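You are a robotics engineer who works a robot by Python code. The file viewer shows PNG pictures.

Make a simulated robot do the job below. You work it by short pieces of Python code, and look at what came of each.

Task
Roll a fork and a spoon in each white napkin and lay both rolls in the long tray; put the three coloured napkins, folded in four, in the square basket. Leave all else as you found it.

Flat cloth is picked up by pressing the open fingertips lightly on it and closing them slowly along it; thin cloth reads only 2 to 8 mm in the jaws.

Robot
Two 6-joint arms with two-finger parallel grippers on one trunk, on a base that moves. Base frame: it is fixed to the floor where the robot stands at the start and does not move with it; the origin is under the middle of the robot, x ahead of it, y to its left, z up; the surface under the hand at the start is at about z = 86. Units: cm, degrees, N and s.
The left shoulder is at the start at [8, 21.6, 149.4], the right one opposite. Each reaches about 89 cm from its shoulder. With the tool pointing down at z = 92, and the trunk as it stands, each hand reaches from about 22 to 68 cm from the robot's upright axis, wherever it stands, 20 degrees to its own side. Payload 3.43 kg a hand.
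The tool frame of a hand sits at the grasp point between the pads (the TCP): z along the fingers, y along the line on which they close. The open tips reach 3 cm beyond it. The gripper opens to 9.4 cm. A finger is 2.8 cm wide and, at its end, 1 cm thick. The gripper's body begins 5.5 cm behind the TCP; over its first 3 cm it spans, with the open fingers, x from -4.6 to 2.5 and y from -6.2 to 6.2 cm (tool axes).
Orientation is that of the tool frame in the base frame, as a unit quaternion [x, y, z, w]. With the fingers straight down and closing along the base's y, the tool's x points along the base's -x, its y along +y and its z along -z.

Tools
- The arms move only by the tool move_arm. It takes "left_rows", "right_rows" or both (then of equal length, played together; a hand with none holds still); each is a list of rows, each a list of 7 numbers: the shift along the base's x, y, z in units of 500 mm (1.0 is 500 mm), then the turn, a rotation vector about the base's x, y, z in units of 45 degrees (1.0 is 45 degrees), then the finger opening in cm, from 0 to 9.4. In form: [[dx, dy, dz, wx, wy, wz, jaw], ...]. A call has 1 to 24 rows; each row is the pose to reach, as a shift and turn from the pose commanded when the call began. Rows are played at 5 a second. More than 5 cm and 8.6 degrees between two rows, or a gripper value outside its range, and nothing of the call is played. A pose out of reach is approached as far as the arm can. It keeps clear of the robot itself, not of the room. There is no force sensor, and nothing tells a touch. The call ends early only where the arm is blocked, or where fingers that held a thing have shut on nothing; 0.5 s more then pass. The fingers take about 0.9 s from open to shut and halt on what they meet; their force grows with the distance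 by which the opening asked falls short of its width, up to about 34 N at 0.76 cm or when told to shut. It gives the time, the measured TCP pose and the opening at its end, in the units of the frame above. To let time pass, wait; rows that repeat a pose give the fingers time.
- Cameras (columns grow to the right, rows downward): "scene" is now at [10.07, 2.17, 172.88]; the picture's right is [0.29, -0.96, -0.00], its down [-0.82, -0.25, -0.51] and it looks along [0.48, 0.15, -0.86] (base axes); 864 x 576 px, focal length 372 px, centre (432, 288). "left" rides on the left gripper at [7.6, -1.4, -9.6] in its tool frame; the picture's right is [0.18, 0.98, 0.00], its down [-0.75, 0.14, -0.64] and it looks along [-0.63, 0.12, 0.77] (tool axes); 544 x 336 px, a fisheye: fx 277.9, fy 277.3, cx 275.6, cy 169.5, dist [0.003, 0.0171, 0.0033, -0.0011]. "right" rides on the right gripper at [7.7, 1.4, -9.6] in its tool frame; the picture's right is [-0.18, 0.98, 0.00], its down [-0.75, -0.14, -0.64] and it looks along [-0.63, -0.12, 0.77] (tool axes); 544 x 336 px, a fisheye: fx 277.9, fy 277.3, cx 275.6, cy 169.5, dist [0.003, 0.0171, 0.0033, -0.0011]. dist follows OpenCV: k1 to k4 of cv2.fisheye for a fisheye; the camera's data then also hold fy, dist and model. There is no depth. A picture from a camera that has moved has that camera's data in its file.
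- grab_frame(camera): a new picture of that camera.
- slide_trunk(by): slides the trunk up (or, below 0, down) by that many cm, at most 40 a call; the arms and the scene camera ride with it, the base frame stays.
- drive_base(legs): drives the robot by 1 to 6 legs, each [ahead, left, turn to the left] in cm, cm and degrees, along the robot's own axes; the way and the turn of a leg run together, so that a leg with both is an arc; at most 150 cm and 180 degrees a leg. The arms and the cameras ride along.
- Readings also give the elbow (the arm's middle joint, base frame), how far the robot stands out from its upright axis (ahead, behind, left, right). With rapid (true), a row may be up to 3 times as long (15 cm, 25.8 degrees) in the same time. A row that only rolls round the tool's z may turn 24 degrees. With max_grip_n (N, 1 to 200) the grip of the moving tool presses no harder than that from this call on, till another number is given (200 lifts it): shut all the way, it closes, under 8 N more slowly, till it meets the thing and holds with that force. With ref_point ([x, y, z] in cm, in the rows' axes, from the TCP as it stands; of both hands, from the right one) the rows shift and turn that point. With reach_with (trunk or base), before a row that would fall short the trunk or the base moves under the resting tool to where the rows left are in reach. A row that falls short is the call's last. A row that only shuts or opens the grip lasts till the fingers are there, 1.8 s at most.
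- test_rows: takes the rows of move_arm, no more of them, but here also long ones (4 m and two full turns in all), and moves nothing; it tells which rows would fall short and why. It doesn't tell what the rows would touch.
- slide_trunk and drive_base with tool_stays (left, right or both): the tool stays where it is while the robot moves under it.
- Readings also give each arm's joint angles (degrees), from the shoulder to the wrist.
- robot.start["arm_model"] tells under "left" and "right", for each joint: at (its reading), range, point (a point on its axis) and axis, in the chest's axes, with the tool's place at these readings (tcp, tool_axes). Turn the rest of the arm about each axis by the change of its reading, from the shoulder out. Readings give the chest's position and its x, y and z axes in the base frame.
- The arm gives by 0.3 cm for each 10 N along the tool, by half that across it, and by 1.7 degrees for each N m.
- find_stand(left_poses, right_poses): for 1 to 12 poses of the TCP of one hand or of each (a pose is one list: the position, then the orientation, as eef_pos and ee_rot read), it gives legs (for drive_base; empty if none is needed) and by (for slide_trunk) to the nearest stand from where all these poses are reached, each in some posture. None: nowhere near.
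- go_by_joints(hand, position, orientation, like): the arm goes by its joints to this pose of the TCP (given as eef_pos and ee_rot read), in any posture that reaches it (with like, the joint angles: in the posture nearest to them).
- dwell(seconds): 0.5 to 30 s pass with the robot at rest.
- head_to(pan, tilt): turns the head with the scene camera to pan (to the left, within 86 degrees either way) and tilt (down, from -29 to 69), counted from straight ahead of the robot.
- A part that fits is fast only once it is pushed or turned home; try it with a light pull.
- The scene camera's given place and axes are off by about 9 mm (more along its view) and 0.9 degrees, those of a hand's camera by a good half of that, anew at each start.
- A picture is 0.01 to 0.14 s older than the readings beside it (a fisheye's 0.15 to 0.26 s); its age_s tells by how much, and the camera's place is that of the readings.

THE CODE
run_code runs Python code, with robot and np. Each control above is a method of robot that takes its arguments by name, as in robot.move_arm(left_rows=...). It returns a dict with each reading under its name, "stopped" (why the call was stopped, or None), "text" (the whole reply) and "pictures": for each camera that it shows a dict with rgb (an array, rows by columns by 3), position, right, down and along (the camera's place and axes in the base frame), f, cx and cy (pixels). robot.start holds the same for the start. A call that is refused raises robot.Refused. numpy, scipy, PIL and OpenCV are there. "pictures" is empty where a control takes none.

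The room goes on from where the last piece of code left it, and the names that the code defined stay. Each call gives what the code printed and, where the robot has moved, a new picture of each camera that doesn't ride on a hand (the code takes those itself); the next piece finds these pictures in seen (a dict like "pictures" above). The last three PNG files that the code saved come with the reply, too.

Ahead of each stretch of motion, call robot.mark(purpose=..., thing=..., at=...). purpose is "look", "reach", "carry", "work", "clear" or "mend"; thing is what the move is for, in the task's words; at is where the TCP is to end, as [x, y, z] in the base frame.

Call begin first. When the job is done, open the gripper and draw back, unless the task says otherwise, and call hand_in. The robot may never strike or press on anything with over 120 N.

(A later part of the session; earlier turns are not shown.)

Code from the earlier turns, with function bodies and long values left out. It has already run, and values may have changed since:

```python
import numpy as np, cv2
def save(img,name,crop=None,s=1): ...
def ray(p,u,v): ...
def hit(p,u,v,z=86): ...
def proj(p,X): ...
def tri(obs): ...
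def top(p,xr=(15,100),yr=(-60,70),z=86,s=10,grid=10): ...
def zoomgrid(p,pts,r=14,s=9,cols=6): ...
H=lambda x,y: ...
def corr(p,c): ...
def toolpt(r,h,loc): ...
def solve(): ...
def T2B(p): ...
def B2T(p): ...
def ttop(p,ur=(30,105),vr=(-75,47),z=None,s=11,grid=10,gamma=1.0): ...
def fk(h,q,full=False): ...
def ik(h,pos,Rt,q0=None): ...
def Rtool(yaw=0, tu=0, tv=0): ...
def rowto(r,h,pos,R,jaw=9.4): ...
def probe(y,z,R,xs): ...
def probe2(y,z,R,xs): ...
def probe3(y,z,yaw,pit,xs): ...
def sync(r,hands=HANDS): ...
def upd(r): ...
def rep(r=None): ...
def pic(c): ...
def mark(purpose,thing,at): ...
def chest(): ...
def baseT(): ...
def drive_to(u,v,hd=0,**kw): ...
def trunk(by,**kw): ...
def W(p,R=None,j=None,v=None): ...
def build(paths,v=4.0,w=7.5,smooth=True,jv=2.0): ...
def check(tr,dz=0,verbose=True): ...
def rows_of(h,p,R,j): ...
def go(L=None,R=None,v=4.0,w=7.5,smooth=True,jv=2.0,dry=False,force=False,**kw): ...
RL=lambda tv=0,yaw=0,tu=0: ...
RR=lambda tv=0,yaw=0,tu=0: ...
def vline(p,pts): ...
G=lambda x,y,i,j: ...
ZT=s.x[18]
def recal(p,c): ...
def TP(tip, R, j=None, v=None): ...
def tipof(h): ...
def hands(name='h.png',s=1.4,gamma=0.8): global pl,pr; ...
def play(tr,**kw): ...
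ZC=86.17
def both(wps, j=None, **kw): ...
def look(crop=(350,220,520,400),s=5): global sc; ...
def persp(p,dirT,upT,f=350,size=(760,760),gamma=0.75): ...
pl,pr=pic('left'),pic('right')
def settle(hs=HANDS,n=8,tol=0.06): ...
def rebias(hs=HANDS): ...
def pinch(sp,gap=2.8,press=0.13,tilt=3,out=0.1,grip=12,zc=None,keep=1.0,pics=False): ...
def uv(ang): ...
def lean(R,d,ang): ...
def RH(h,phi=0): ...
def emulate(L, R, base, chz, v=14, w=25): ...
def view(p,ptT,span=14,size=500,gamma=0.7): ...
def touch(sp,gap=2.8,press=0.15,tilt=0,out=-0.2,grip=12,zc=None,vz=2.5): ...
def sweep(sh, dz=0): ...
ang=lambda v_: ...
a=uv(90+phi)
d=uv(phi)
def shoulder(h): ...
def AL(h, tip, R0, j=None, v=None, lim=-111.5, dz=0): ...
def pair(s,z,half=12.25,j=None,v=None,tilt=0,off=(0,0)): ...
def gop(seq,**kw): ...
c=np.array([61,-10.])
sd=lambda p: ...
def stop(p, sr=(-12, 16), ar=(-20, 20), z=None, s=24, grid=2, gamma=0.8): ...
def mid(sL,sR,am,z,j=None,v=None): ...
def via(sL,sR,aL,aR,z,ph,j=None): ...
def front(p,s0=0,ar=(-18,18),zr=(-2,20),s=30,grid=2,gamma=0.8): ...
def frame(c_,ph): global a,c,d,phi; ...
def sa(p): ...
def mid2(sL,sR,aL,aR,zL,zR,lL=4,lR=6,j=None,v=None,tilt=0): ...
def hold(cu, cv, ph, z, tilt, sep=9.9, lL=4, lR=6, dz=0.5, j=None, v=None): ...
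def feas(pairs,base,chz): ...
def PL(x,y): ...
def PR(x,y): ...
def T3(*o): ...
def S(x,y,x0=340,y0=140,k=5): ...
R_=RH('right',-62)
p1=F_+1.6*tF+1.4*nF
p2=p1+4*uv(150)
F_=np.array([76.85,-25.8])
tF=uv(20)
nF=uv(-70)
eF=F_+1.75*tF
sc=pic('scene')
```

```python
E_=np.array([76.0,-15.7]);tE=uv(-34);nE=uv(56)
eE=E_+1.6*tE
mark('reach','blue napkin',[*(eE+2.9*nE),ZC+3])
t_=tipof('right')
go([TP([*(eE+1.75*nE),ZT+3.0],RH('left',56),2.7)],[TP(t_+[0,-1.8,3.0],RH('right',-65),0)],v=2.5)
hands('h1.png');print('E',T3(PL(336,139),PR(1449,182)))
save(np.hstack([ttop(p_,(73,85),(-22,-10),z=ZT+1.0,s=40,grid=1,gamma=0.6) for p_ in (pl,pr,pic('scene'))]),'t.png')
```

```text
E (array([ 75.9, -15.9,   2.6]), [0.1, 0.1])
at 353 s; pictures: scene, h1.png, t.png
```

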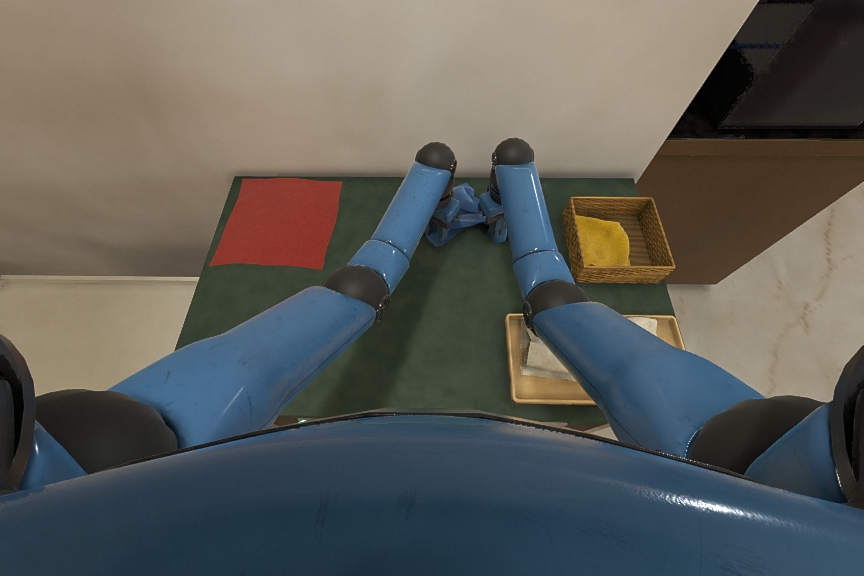

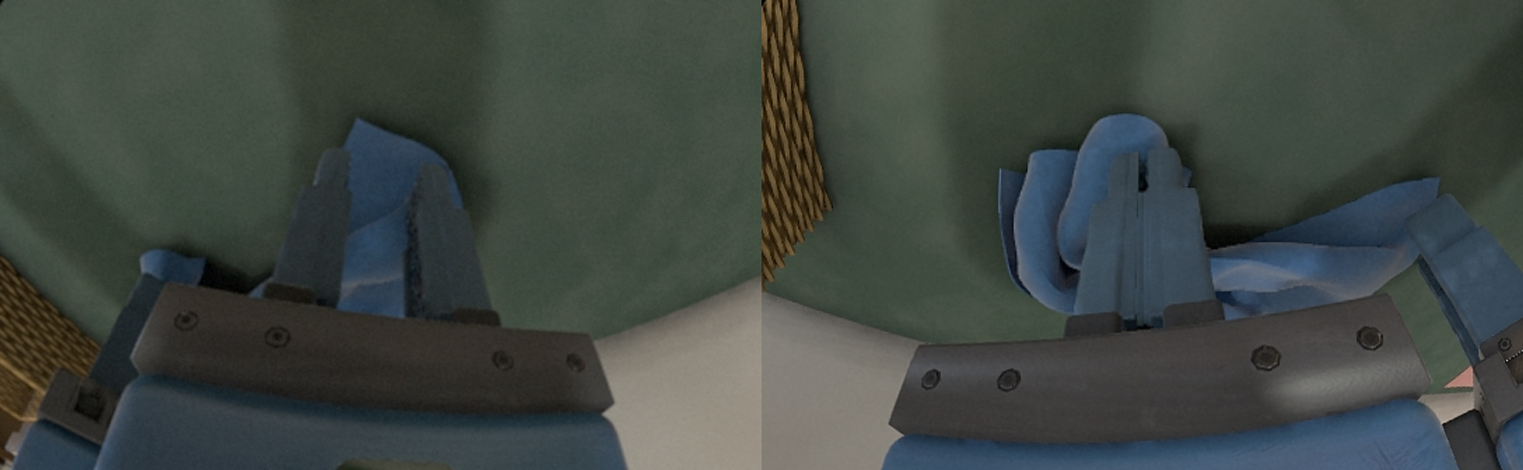

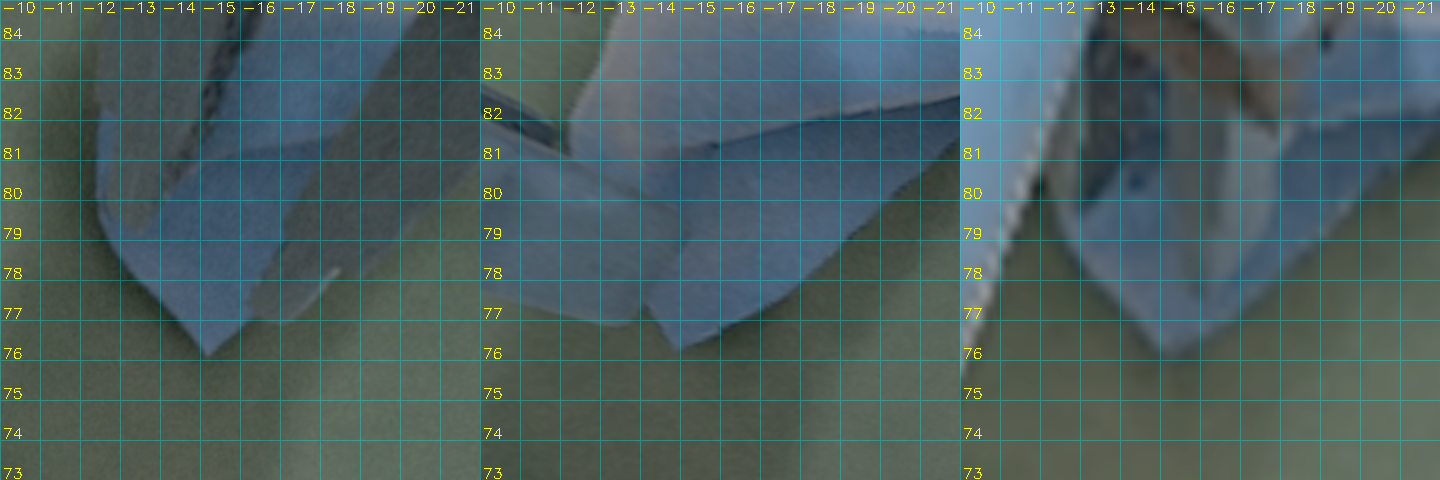

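```python
E_=np.array([75.9,-15.1]);tE=uv(-52);nE=uv(38)
eE=E_+1.65*tE
go([TP([*(eE+1.6*nE),ZT+2.6],RH('left',38),2.7)],None)
touch({'left':(eE,nE,-90+38)},gap=2.7,press=0.15,tilt=0.4,out=-0.25)
hands('h0.png')
```

```text
touch [array([0.01, 0.06, 0.11])]
at 356 s; pictures: scene, h0.png
```

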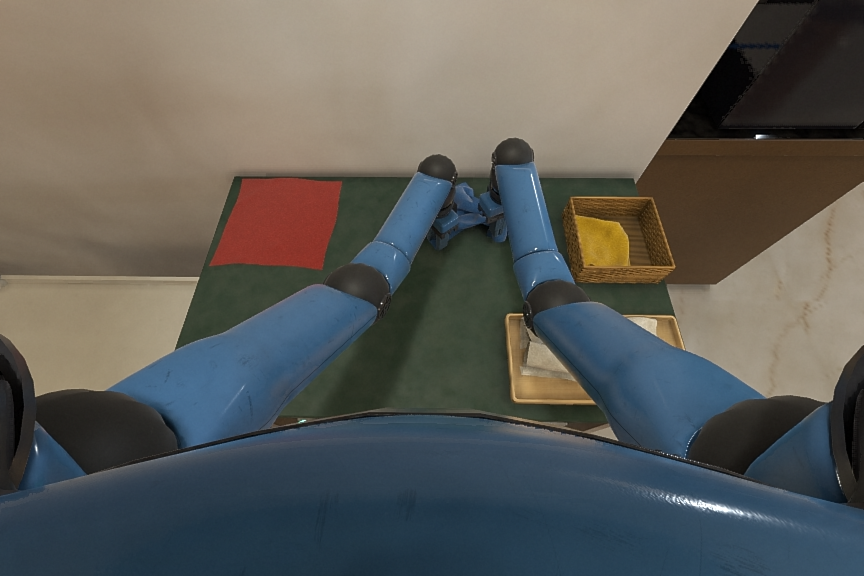

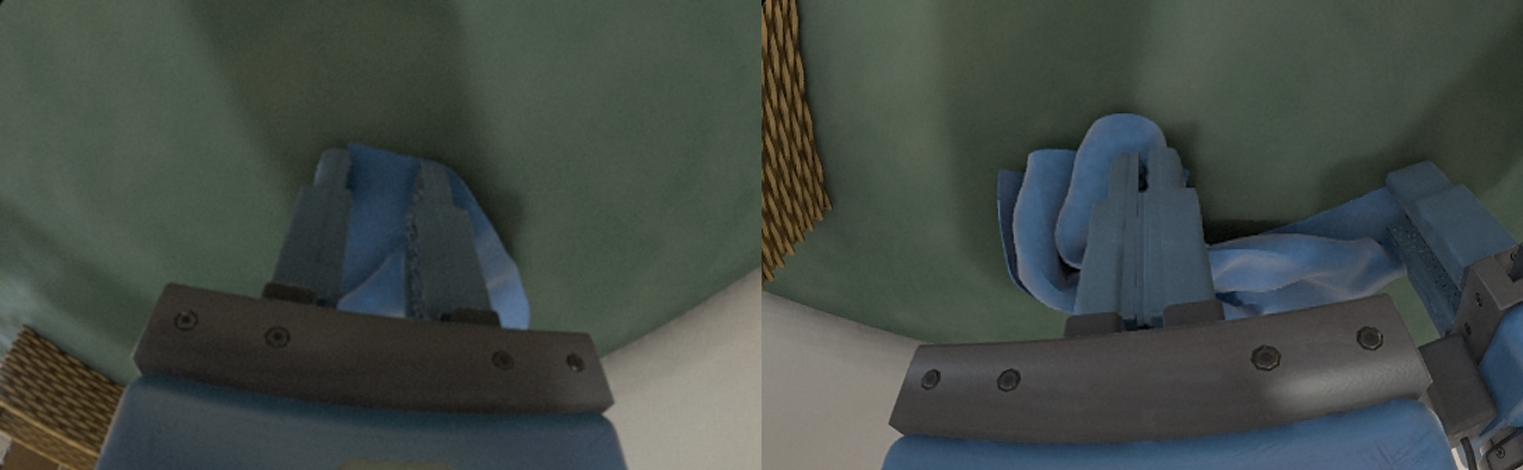

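```python
sweep({'left':1.25*nE})
hands()
```

```text
left pos [ 79.08 -14.65  89.12] err [-0.07  0.01  0.11] rot err [-0.2 -0.   0.1] jaw 0.18 q [-21.0, 42.9, 0.0, 42.5, -0.1, -85.1, -31.2] elbow z 115.9
right pos [ 79.53 -29.74  91.96] err [ 0.04 -0.01 -0.07] rot err [-0.2 -0.  -0. ] jaw 0.18 q [-7.3, 35.0, 0.0, 61.8, -0.3, -97.0, -17.5] elbow z 112.3
t 360.2 base [ 15.9 -15.5] 0.6 chest [ 16.1 -15.5 139.9] stopped None
at 360 s; pictures: scene, h.png
```

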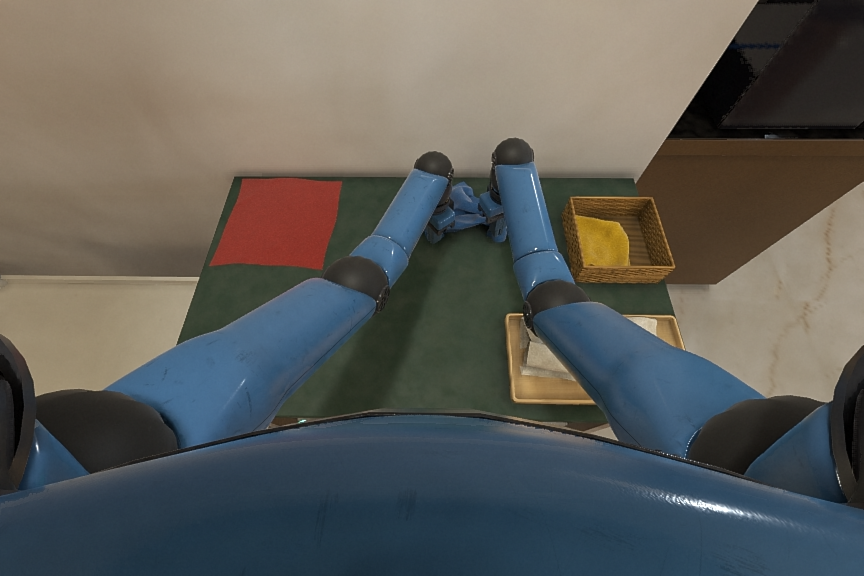

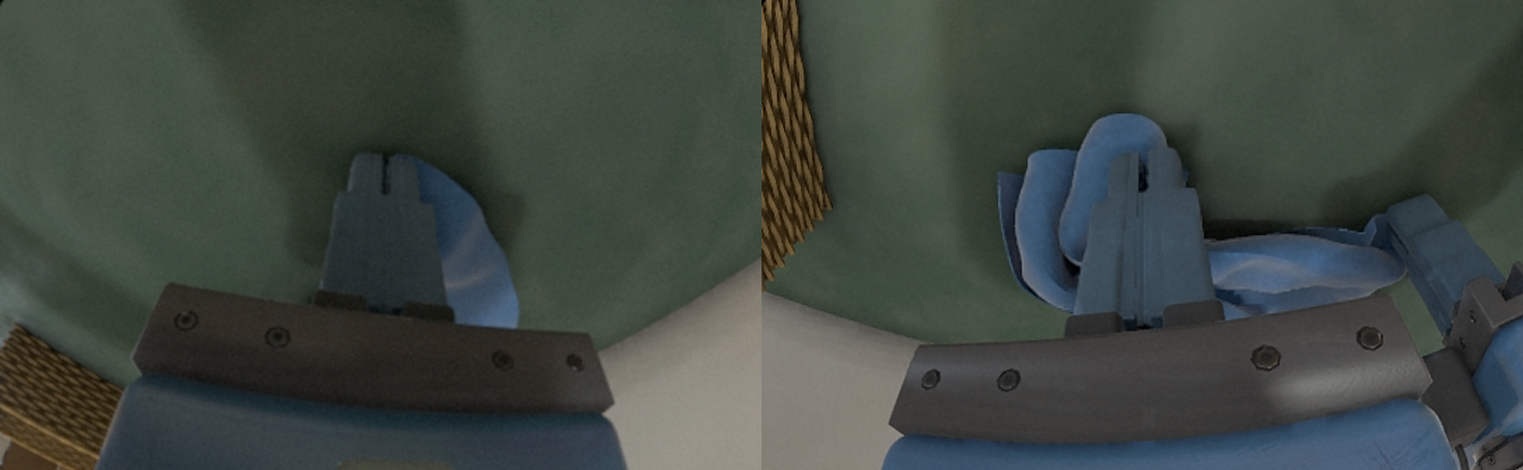

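```python
frame([64,-13.3],-45)
mark('carry','blue napkin',[*(c+10.6*a),ZT+32])
trunk(10.5);rep()
def pr2(m,ph,half,z,phL=None,phR=None,v=None):
    a_=uv(ph+90);m=np.array(m,float)
    return (AL('left',[*(m+half*a_),ZT+z],RH('left',ph if phL is None else phL),None,v),AL('right',[*(m-half*a_),ZT+z],RH('right',ph if phR is None else phR),None,v))
seq=[pr2((75,-20),-10,9.3,20,0,-35),pair(2,29.5,10.6)]
gop(seq,v=3.5)
rep()
look((300,100,580,380),3.5)
save(front(sc,2,zr=(-2,34),s=24),'t.png')
```

```text
left pos [ 79.08 -14.64  99.37] err [0. 0. 0.] rot err [0. 0. 0.] jaw 0.18 q [-21.0, 42.9, 0.0, 42.0, -0.2, -84.6, -31.1] elbow z 126.4
right pos [ 79.56 -29.78 102.36] err [0. 0. 0.] rot err [0. 0. 0.] jaw 0.18 q [-7.3, 35.0, 0.0, 61.8, -0.3, -96.8, -17.5] elbow z 122.9
t 362.0 base [ 15.9 -15.5] 0.6 chest [ 16.2 -15.5 150.4] stopped None
left pos [ 71.79  -6.91 118.17] err [ 0.06 -0.02  0.03] rot err [ 0.2 -0.1 -0.2] jaw 0.18 q [-15.6, 19.6, 0.0, 114.4, -0.1, -109.9, -119.9] elbow z 117.6
right pos [ 56.53 -22.83 118.12] err [-0.02 -0.02  0.12] rot err [ 0.2 -0.1  0.4] jaw 0.18 q [-23.2, -3.4, 0.0, 143.1, 0.5, -109.4, -21.5] elbow z 114.1
t 365.1 base [ 15.9 -15.5] 0.6 chest [ 16.2 -15.5 150.4] stopped None
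at 366 s; pictures: scene, h.png, s.png, t.png
```

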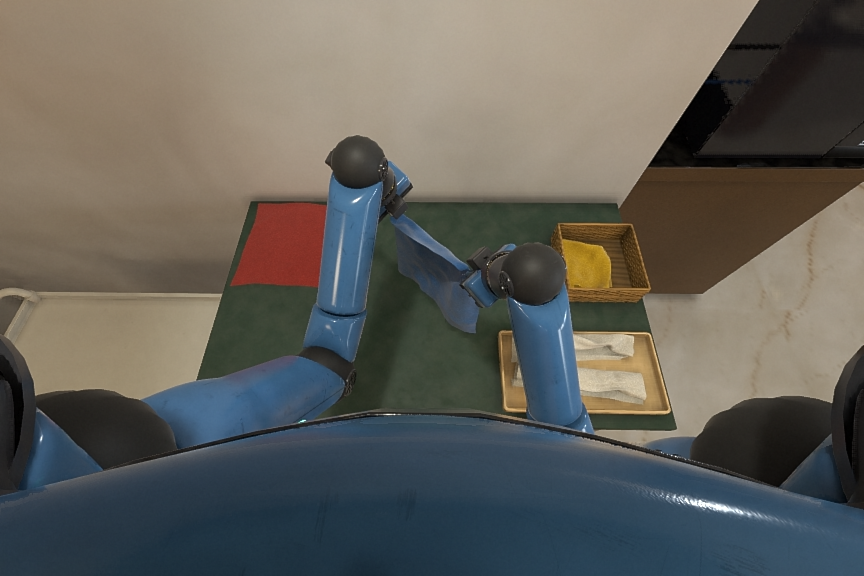

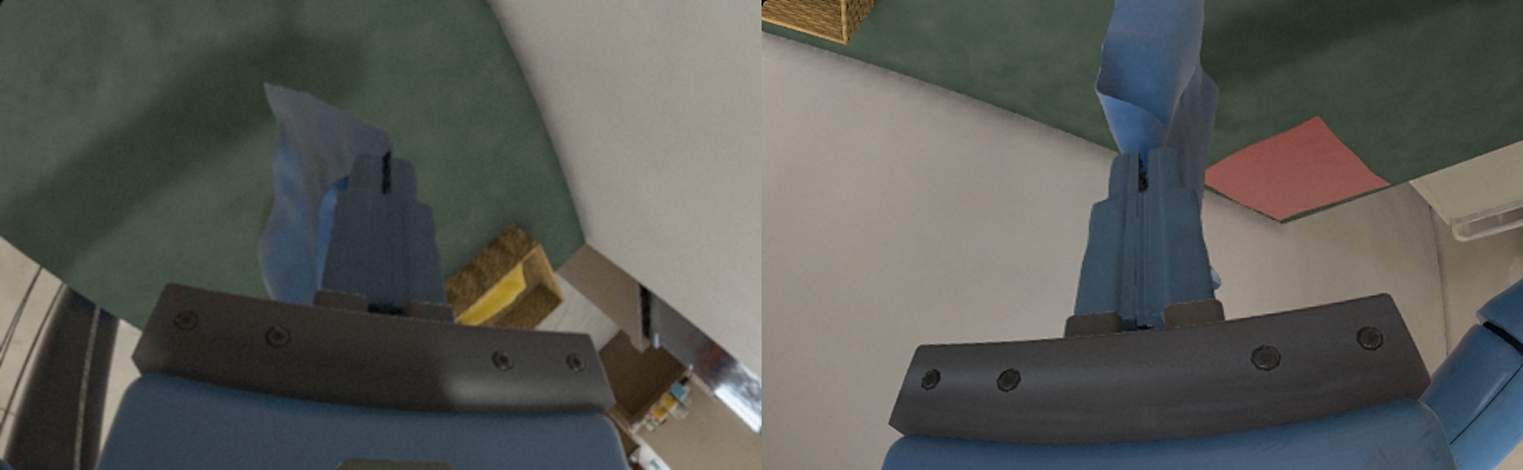

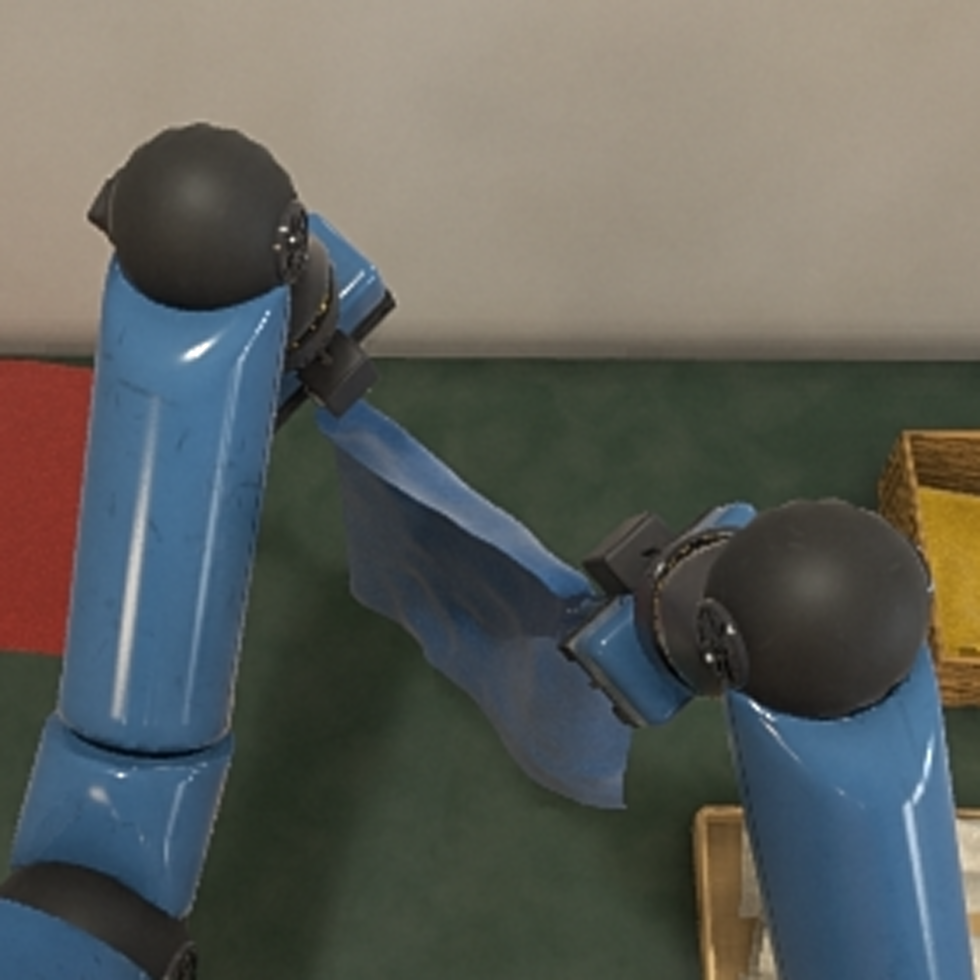

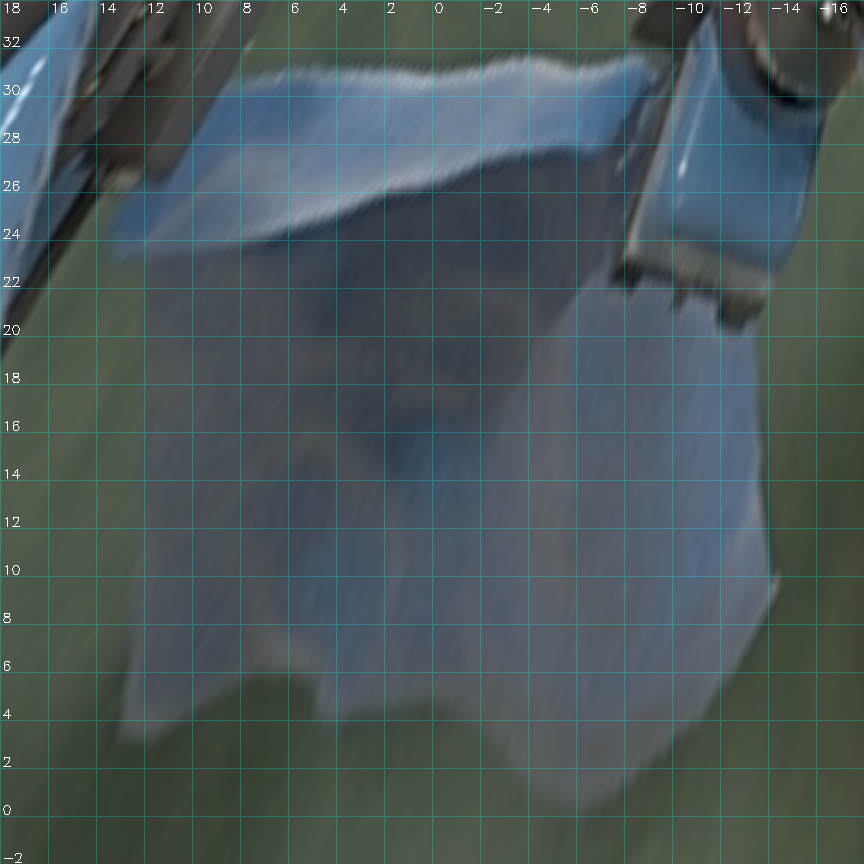

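```python
X,e=tri([PL(266,83),S(352,596,300,100,3.5)]);X=B2T(X);print(sa(X),X[2]-ZT,e,np.linalg.norm(X-tipof('left')))
print(sa(tipof('left')),sa(tipof('right')))
save(np.hstack([view(pl,[*(c+12*a+1*d),ZT+22],span=16,size=750,gamma=0.6),view(pr,[*(c-11*a+1*d),ZT+24],span=14,size=750,gamma=0.6)]),'v.png')
save(ttop(sc,(66,102),(6,44),z=ZT+0.2,s=22,grid=2),'t.png')
```

```text
[ 0.48 11.29] 6.1537173210757175 [0.56, 0.56] 23.405958140585252
[ 2.  10.6] [  2.  -10.6]
at 366 s; pictures: v.png, t.png
```

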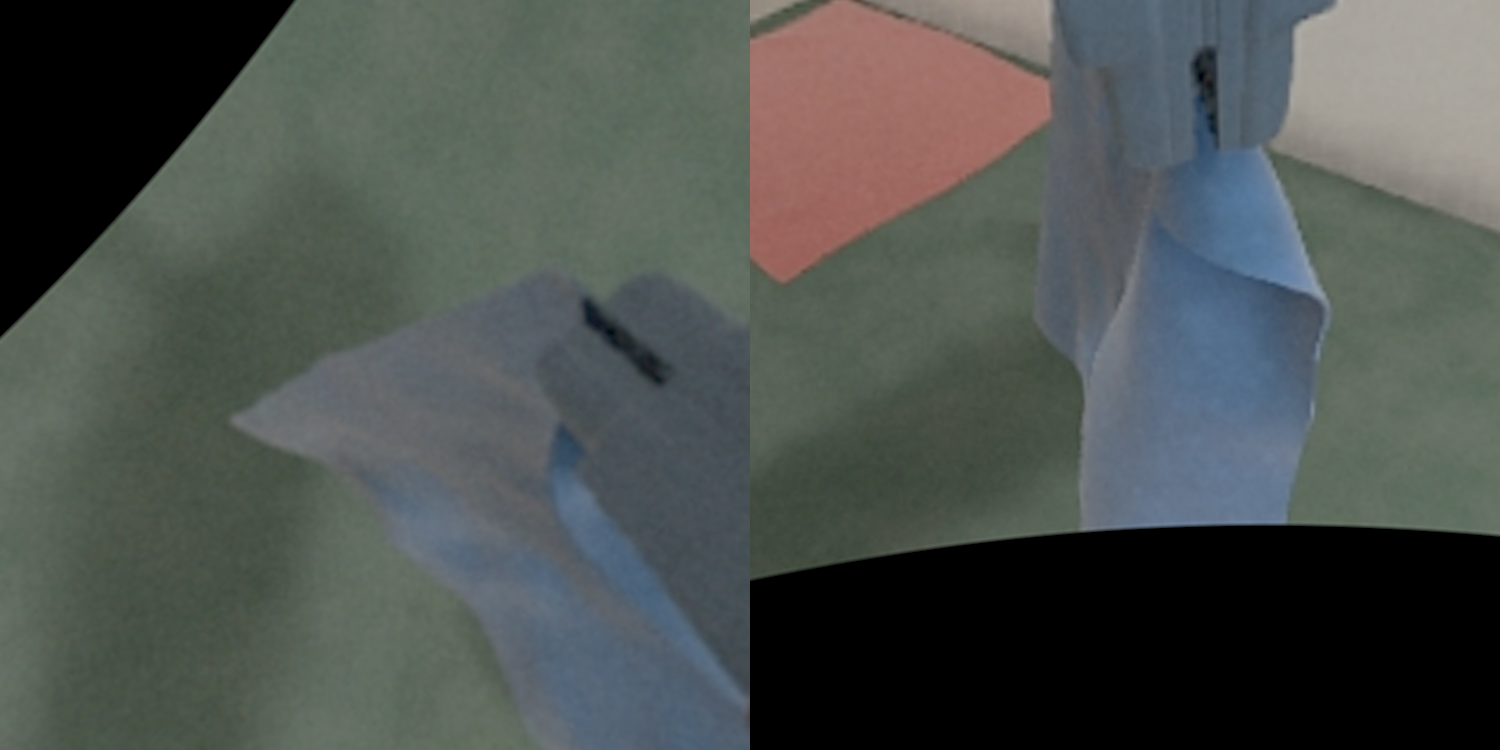

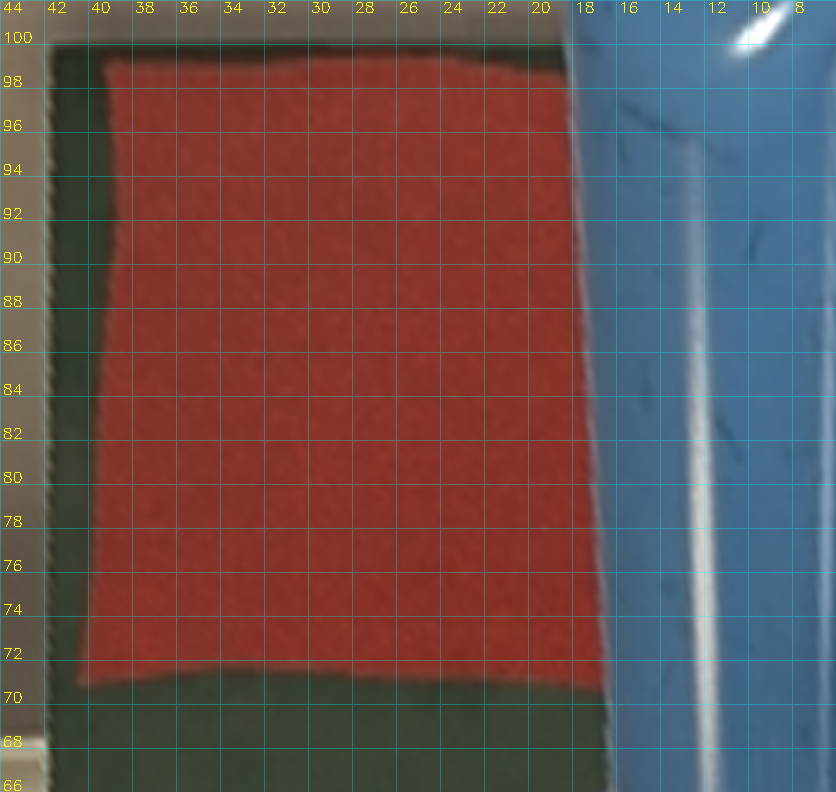

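```python
frame(np.array([64,-13.3])+0.7*a+1.0*d,-45)
HF=11.7
mark('work','blue napkin',[*(c+HF*a-0.5*d),ZT+3.5])
seq=[pair(-4,28.3,HF,v=2.5),pair(-7,26.6,HF,v=1.5),pair(-4.5,24.4,HF,v=1.2),pair(0,21,HF,v=2),pair(5,16.6,HF,v=2.2),pair(9.5,12.5,HF,v=2)]
gop(seq)
rep()
look((330,170,580,400),4)
save(stop(sc,(-10,16),(-18,18),s=30),'t.png')
```

```text
left pos [ 80.18 -11.97 101.5 ] err [-0.01 -0.02  0.1 ] rot err [ 0.2 -0.2  0.1] jaw 0.18 q [-18.2, 42.6, 0.0, 46.5, -0.2, -88.9, -117.0] elbow z 126.3
right pos [ 63.66 -28.51 101.52] err [ 0.01 -0.    0.12] rot err [ 0.4 -0.   0.1] jaw 0.18 q [-11.7, 8.5, 0.0, 100.5, 0.4, -108.9, -33.0] elbow z 115.2
t 370.7 base [ 15.9 -15.5] 0.6 chest [ 16.1 -15.5 150.4] stopped None
at 371 s; pictures: scene, h.png, s.png, t.png
```

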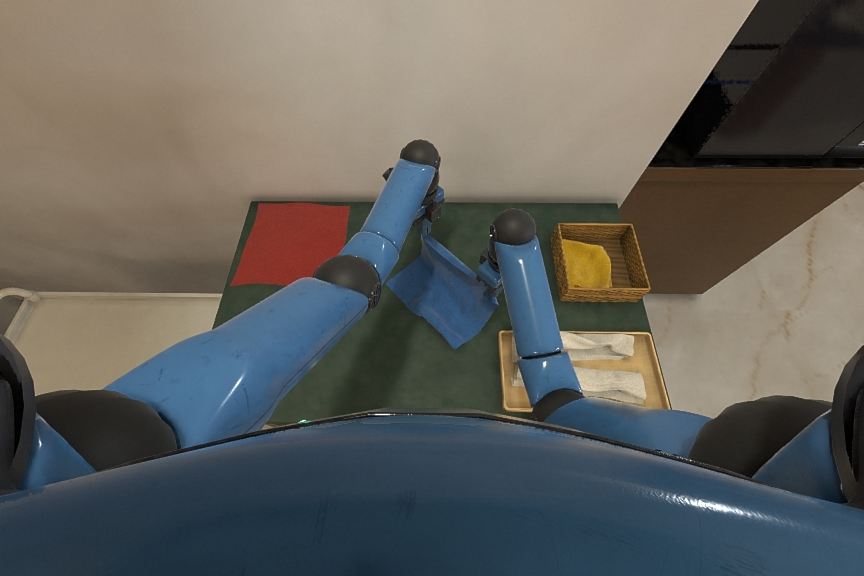

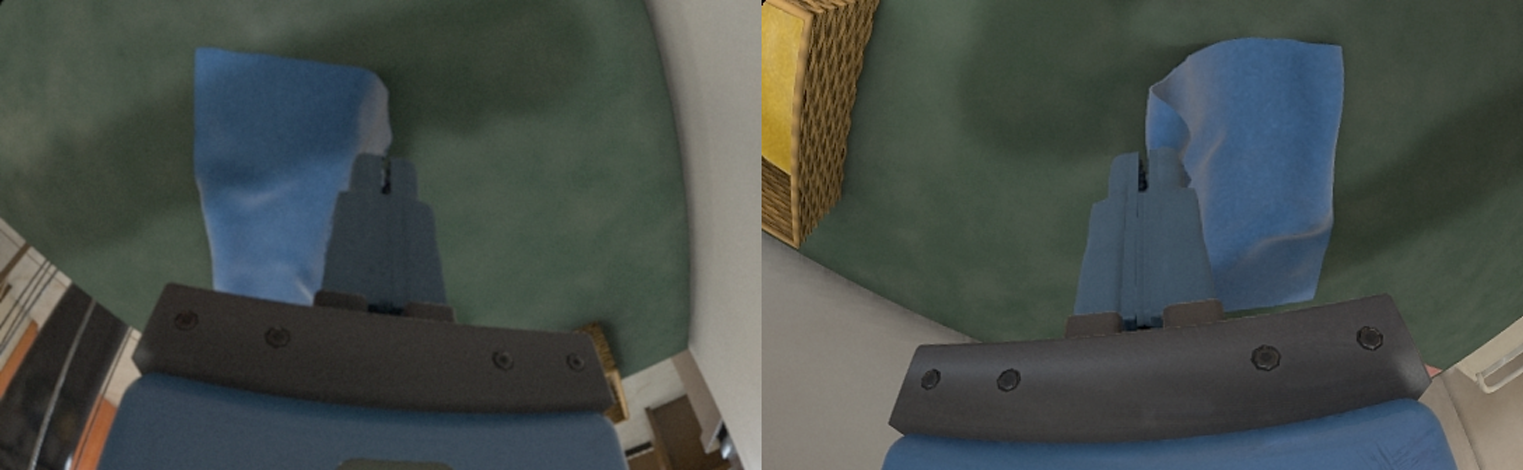

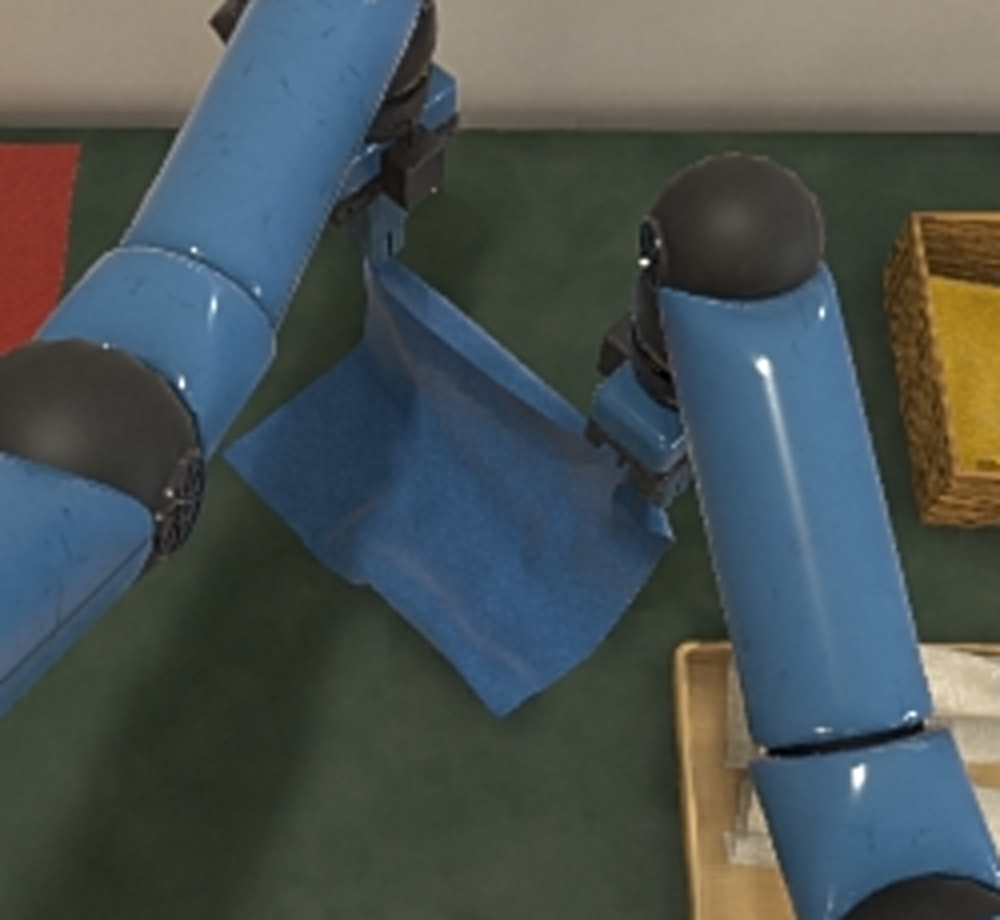

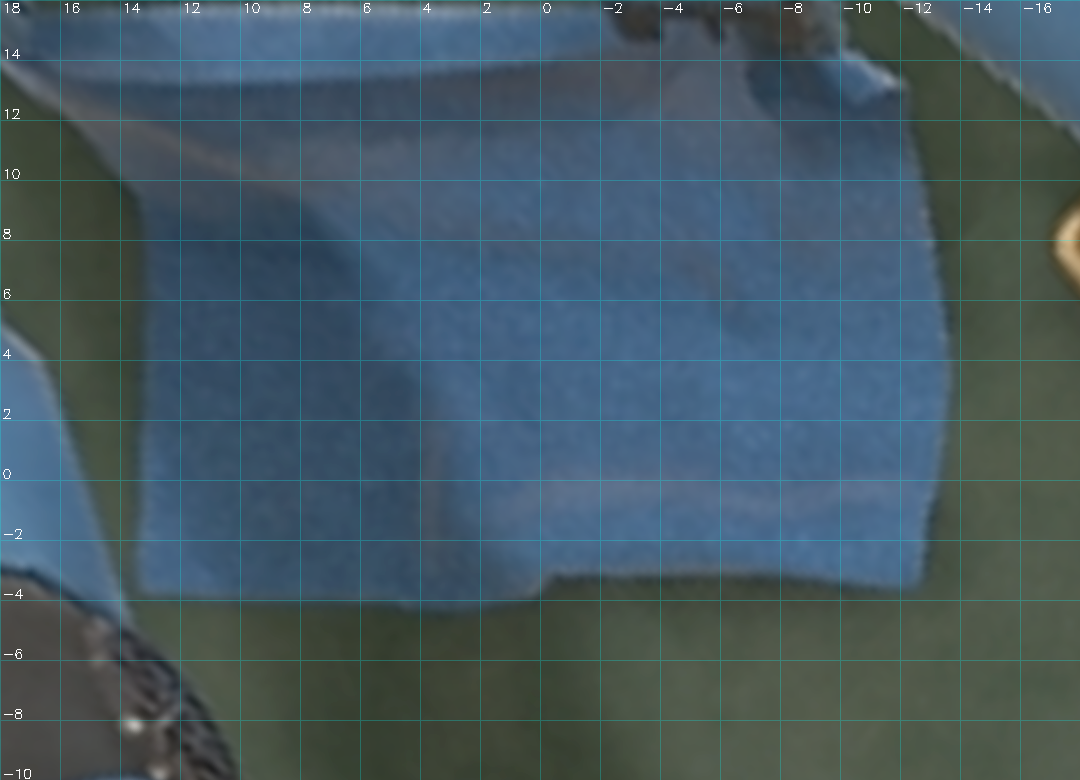

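```python
save(np.hstack([stop(pl,(-8,14),(-4,16),s=36,grid=2,gamma=0.6),stop(pr,(-8,14),(-16,4),s=36,grid=2,gamma=0.6)]),'t.png')
save(np.hstack([view(pl,[*(c+2*a-2*d),ZT+0.5],span=14,size=750,gamma=0.6),view(pr,[*(c-12*a-1*d),ZT+0.5],span=12,size=750,gamma=0.6)]),'v.png')
```

```text
at 371 s; pictures: t.png, v.png
```

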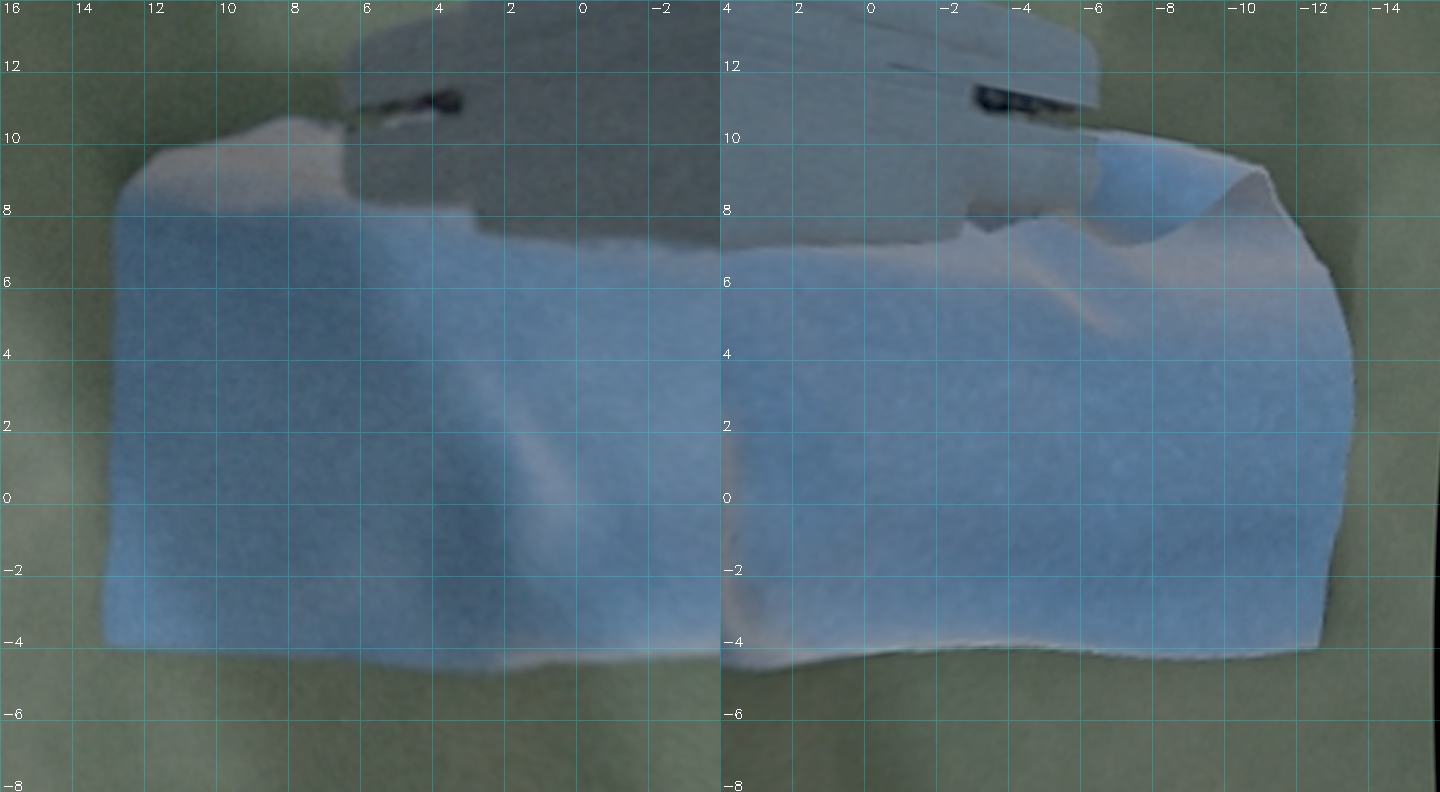

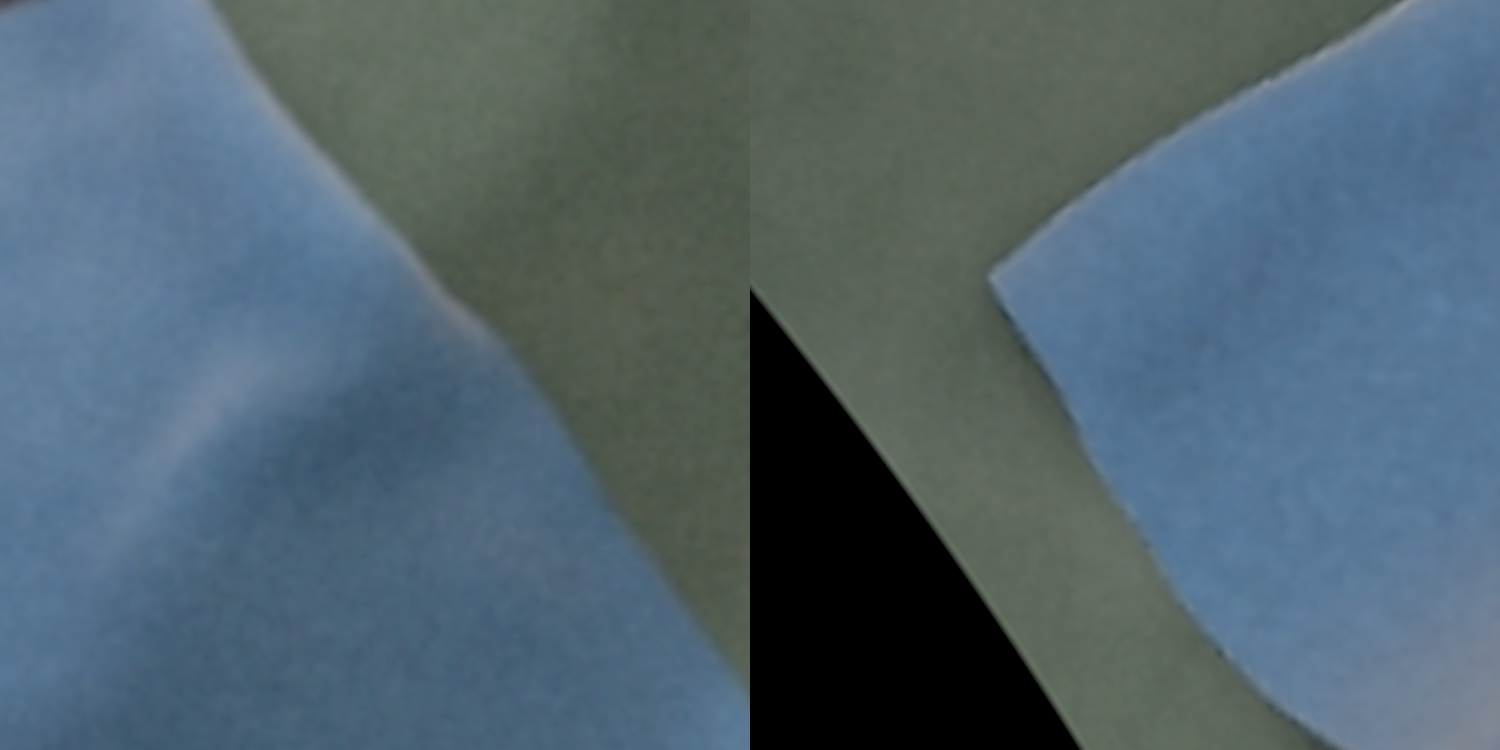

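```python
def Q3(*o):
    X,e=tri(o);X=B2T(X);print(sa(X),round(X[2]-ZT,1),e);return X
k=(330,170,4)
A1=Q3(PR(1341,46),S(503,716,*k))
A2=Q3(PR(1153,88),S(671,538,*k))
B1=Q3(PL(196,48),S(224,456,*k))
B2=Q3(PL(378,76),S(363,340,*k))
save(np.hstack([view(sc,[*(c-11*a+8*d),ZT+7],span=18,size=750,gamma=0.6),view(pr,[*(c-12*a+8*d),ZT+7],span=12,size=750,gamma=0.6)]),'v.png')
save(np.hstack([view(sc,[*(c+0*a-3*d),ZT+0.5],span=14,size=750,gamma=0.6),view(sc,[*(c-10*a-3*d),ZT+0.5],span=14,size=750,gamma=0.6)]),'v2.png')
```

```text
[ -3.54 -12.9 ] 1.1 [0.08, 0.08]
[  8.8  -14.06] 9.8 [0.1, 0.1]
[-3.79 12.99] 0.2 [0.08, 0.08]
[ 8.95 12.68] 1.0 [0.02, 0.02]
at 371 s; pictures: v.png, v2.png
```

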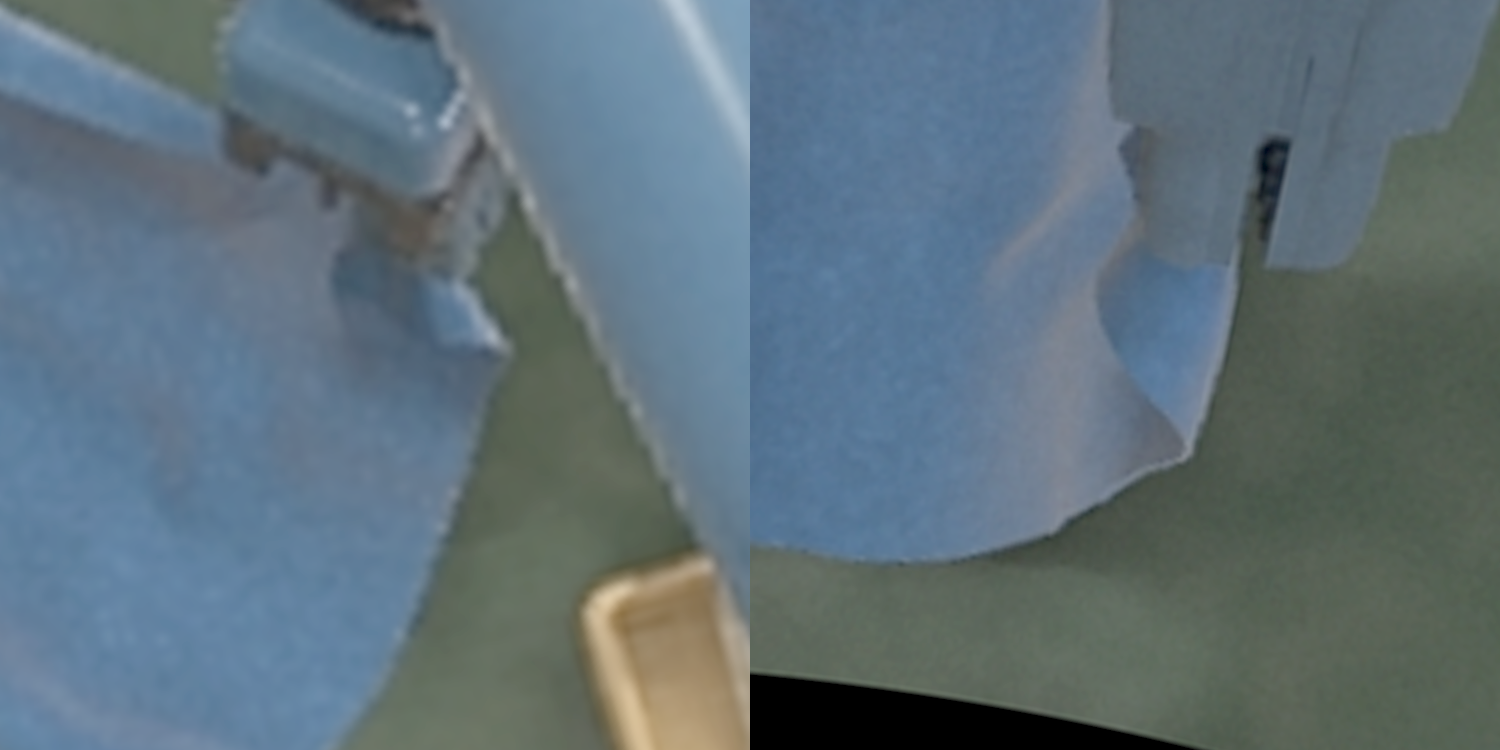

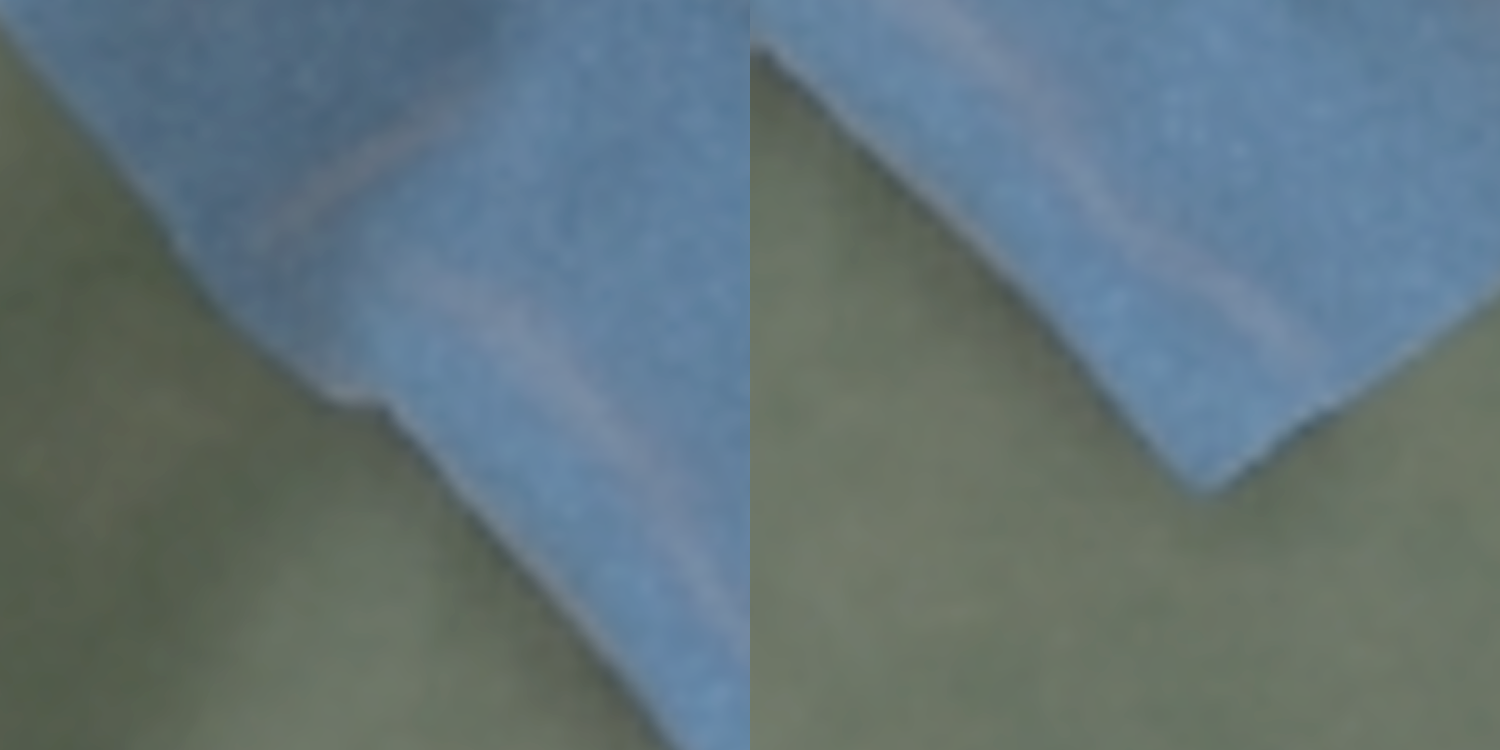

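```python
mark('mend','blue napkin',[*(c+HF*a-9*d),ZT+31])
HF=11.9
seq=[pair(5,19,HF,v=3),pair(0,26,HF,v=3),pair(-4,28.8,HF,v=2.5),pair(-9,28.8,HF,v=1.8)]
gop(seq)
rep()
look((300,100,580,400),3.3)
```

```text
left pos [ 65.7    1.47 117.56] err [-0.25  0.05  0.16] rot err [ 0.  -0.2 -0. ] jaw 0.18 q [-6.7, 8.1, 0.0, 129.4, 0.0, -111.3, -128.5] elbow z 115.1
right pos [ 49.21 -16.36 117.53] err [-0.12  0.1   0.18] rot err [-0.  -0.4  0.2] jaw 0.18 q [-39.3, -7.2, 0.0, 146.3, -0.2, -110.8, -5.8] elbow z 114.0
t 373.5 base [ 15.9 -15.5] 0.6 chest [ 16.1 -15.4 150.4] stopped None
at 374 s; pictures: scene, h.png, s.png
```

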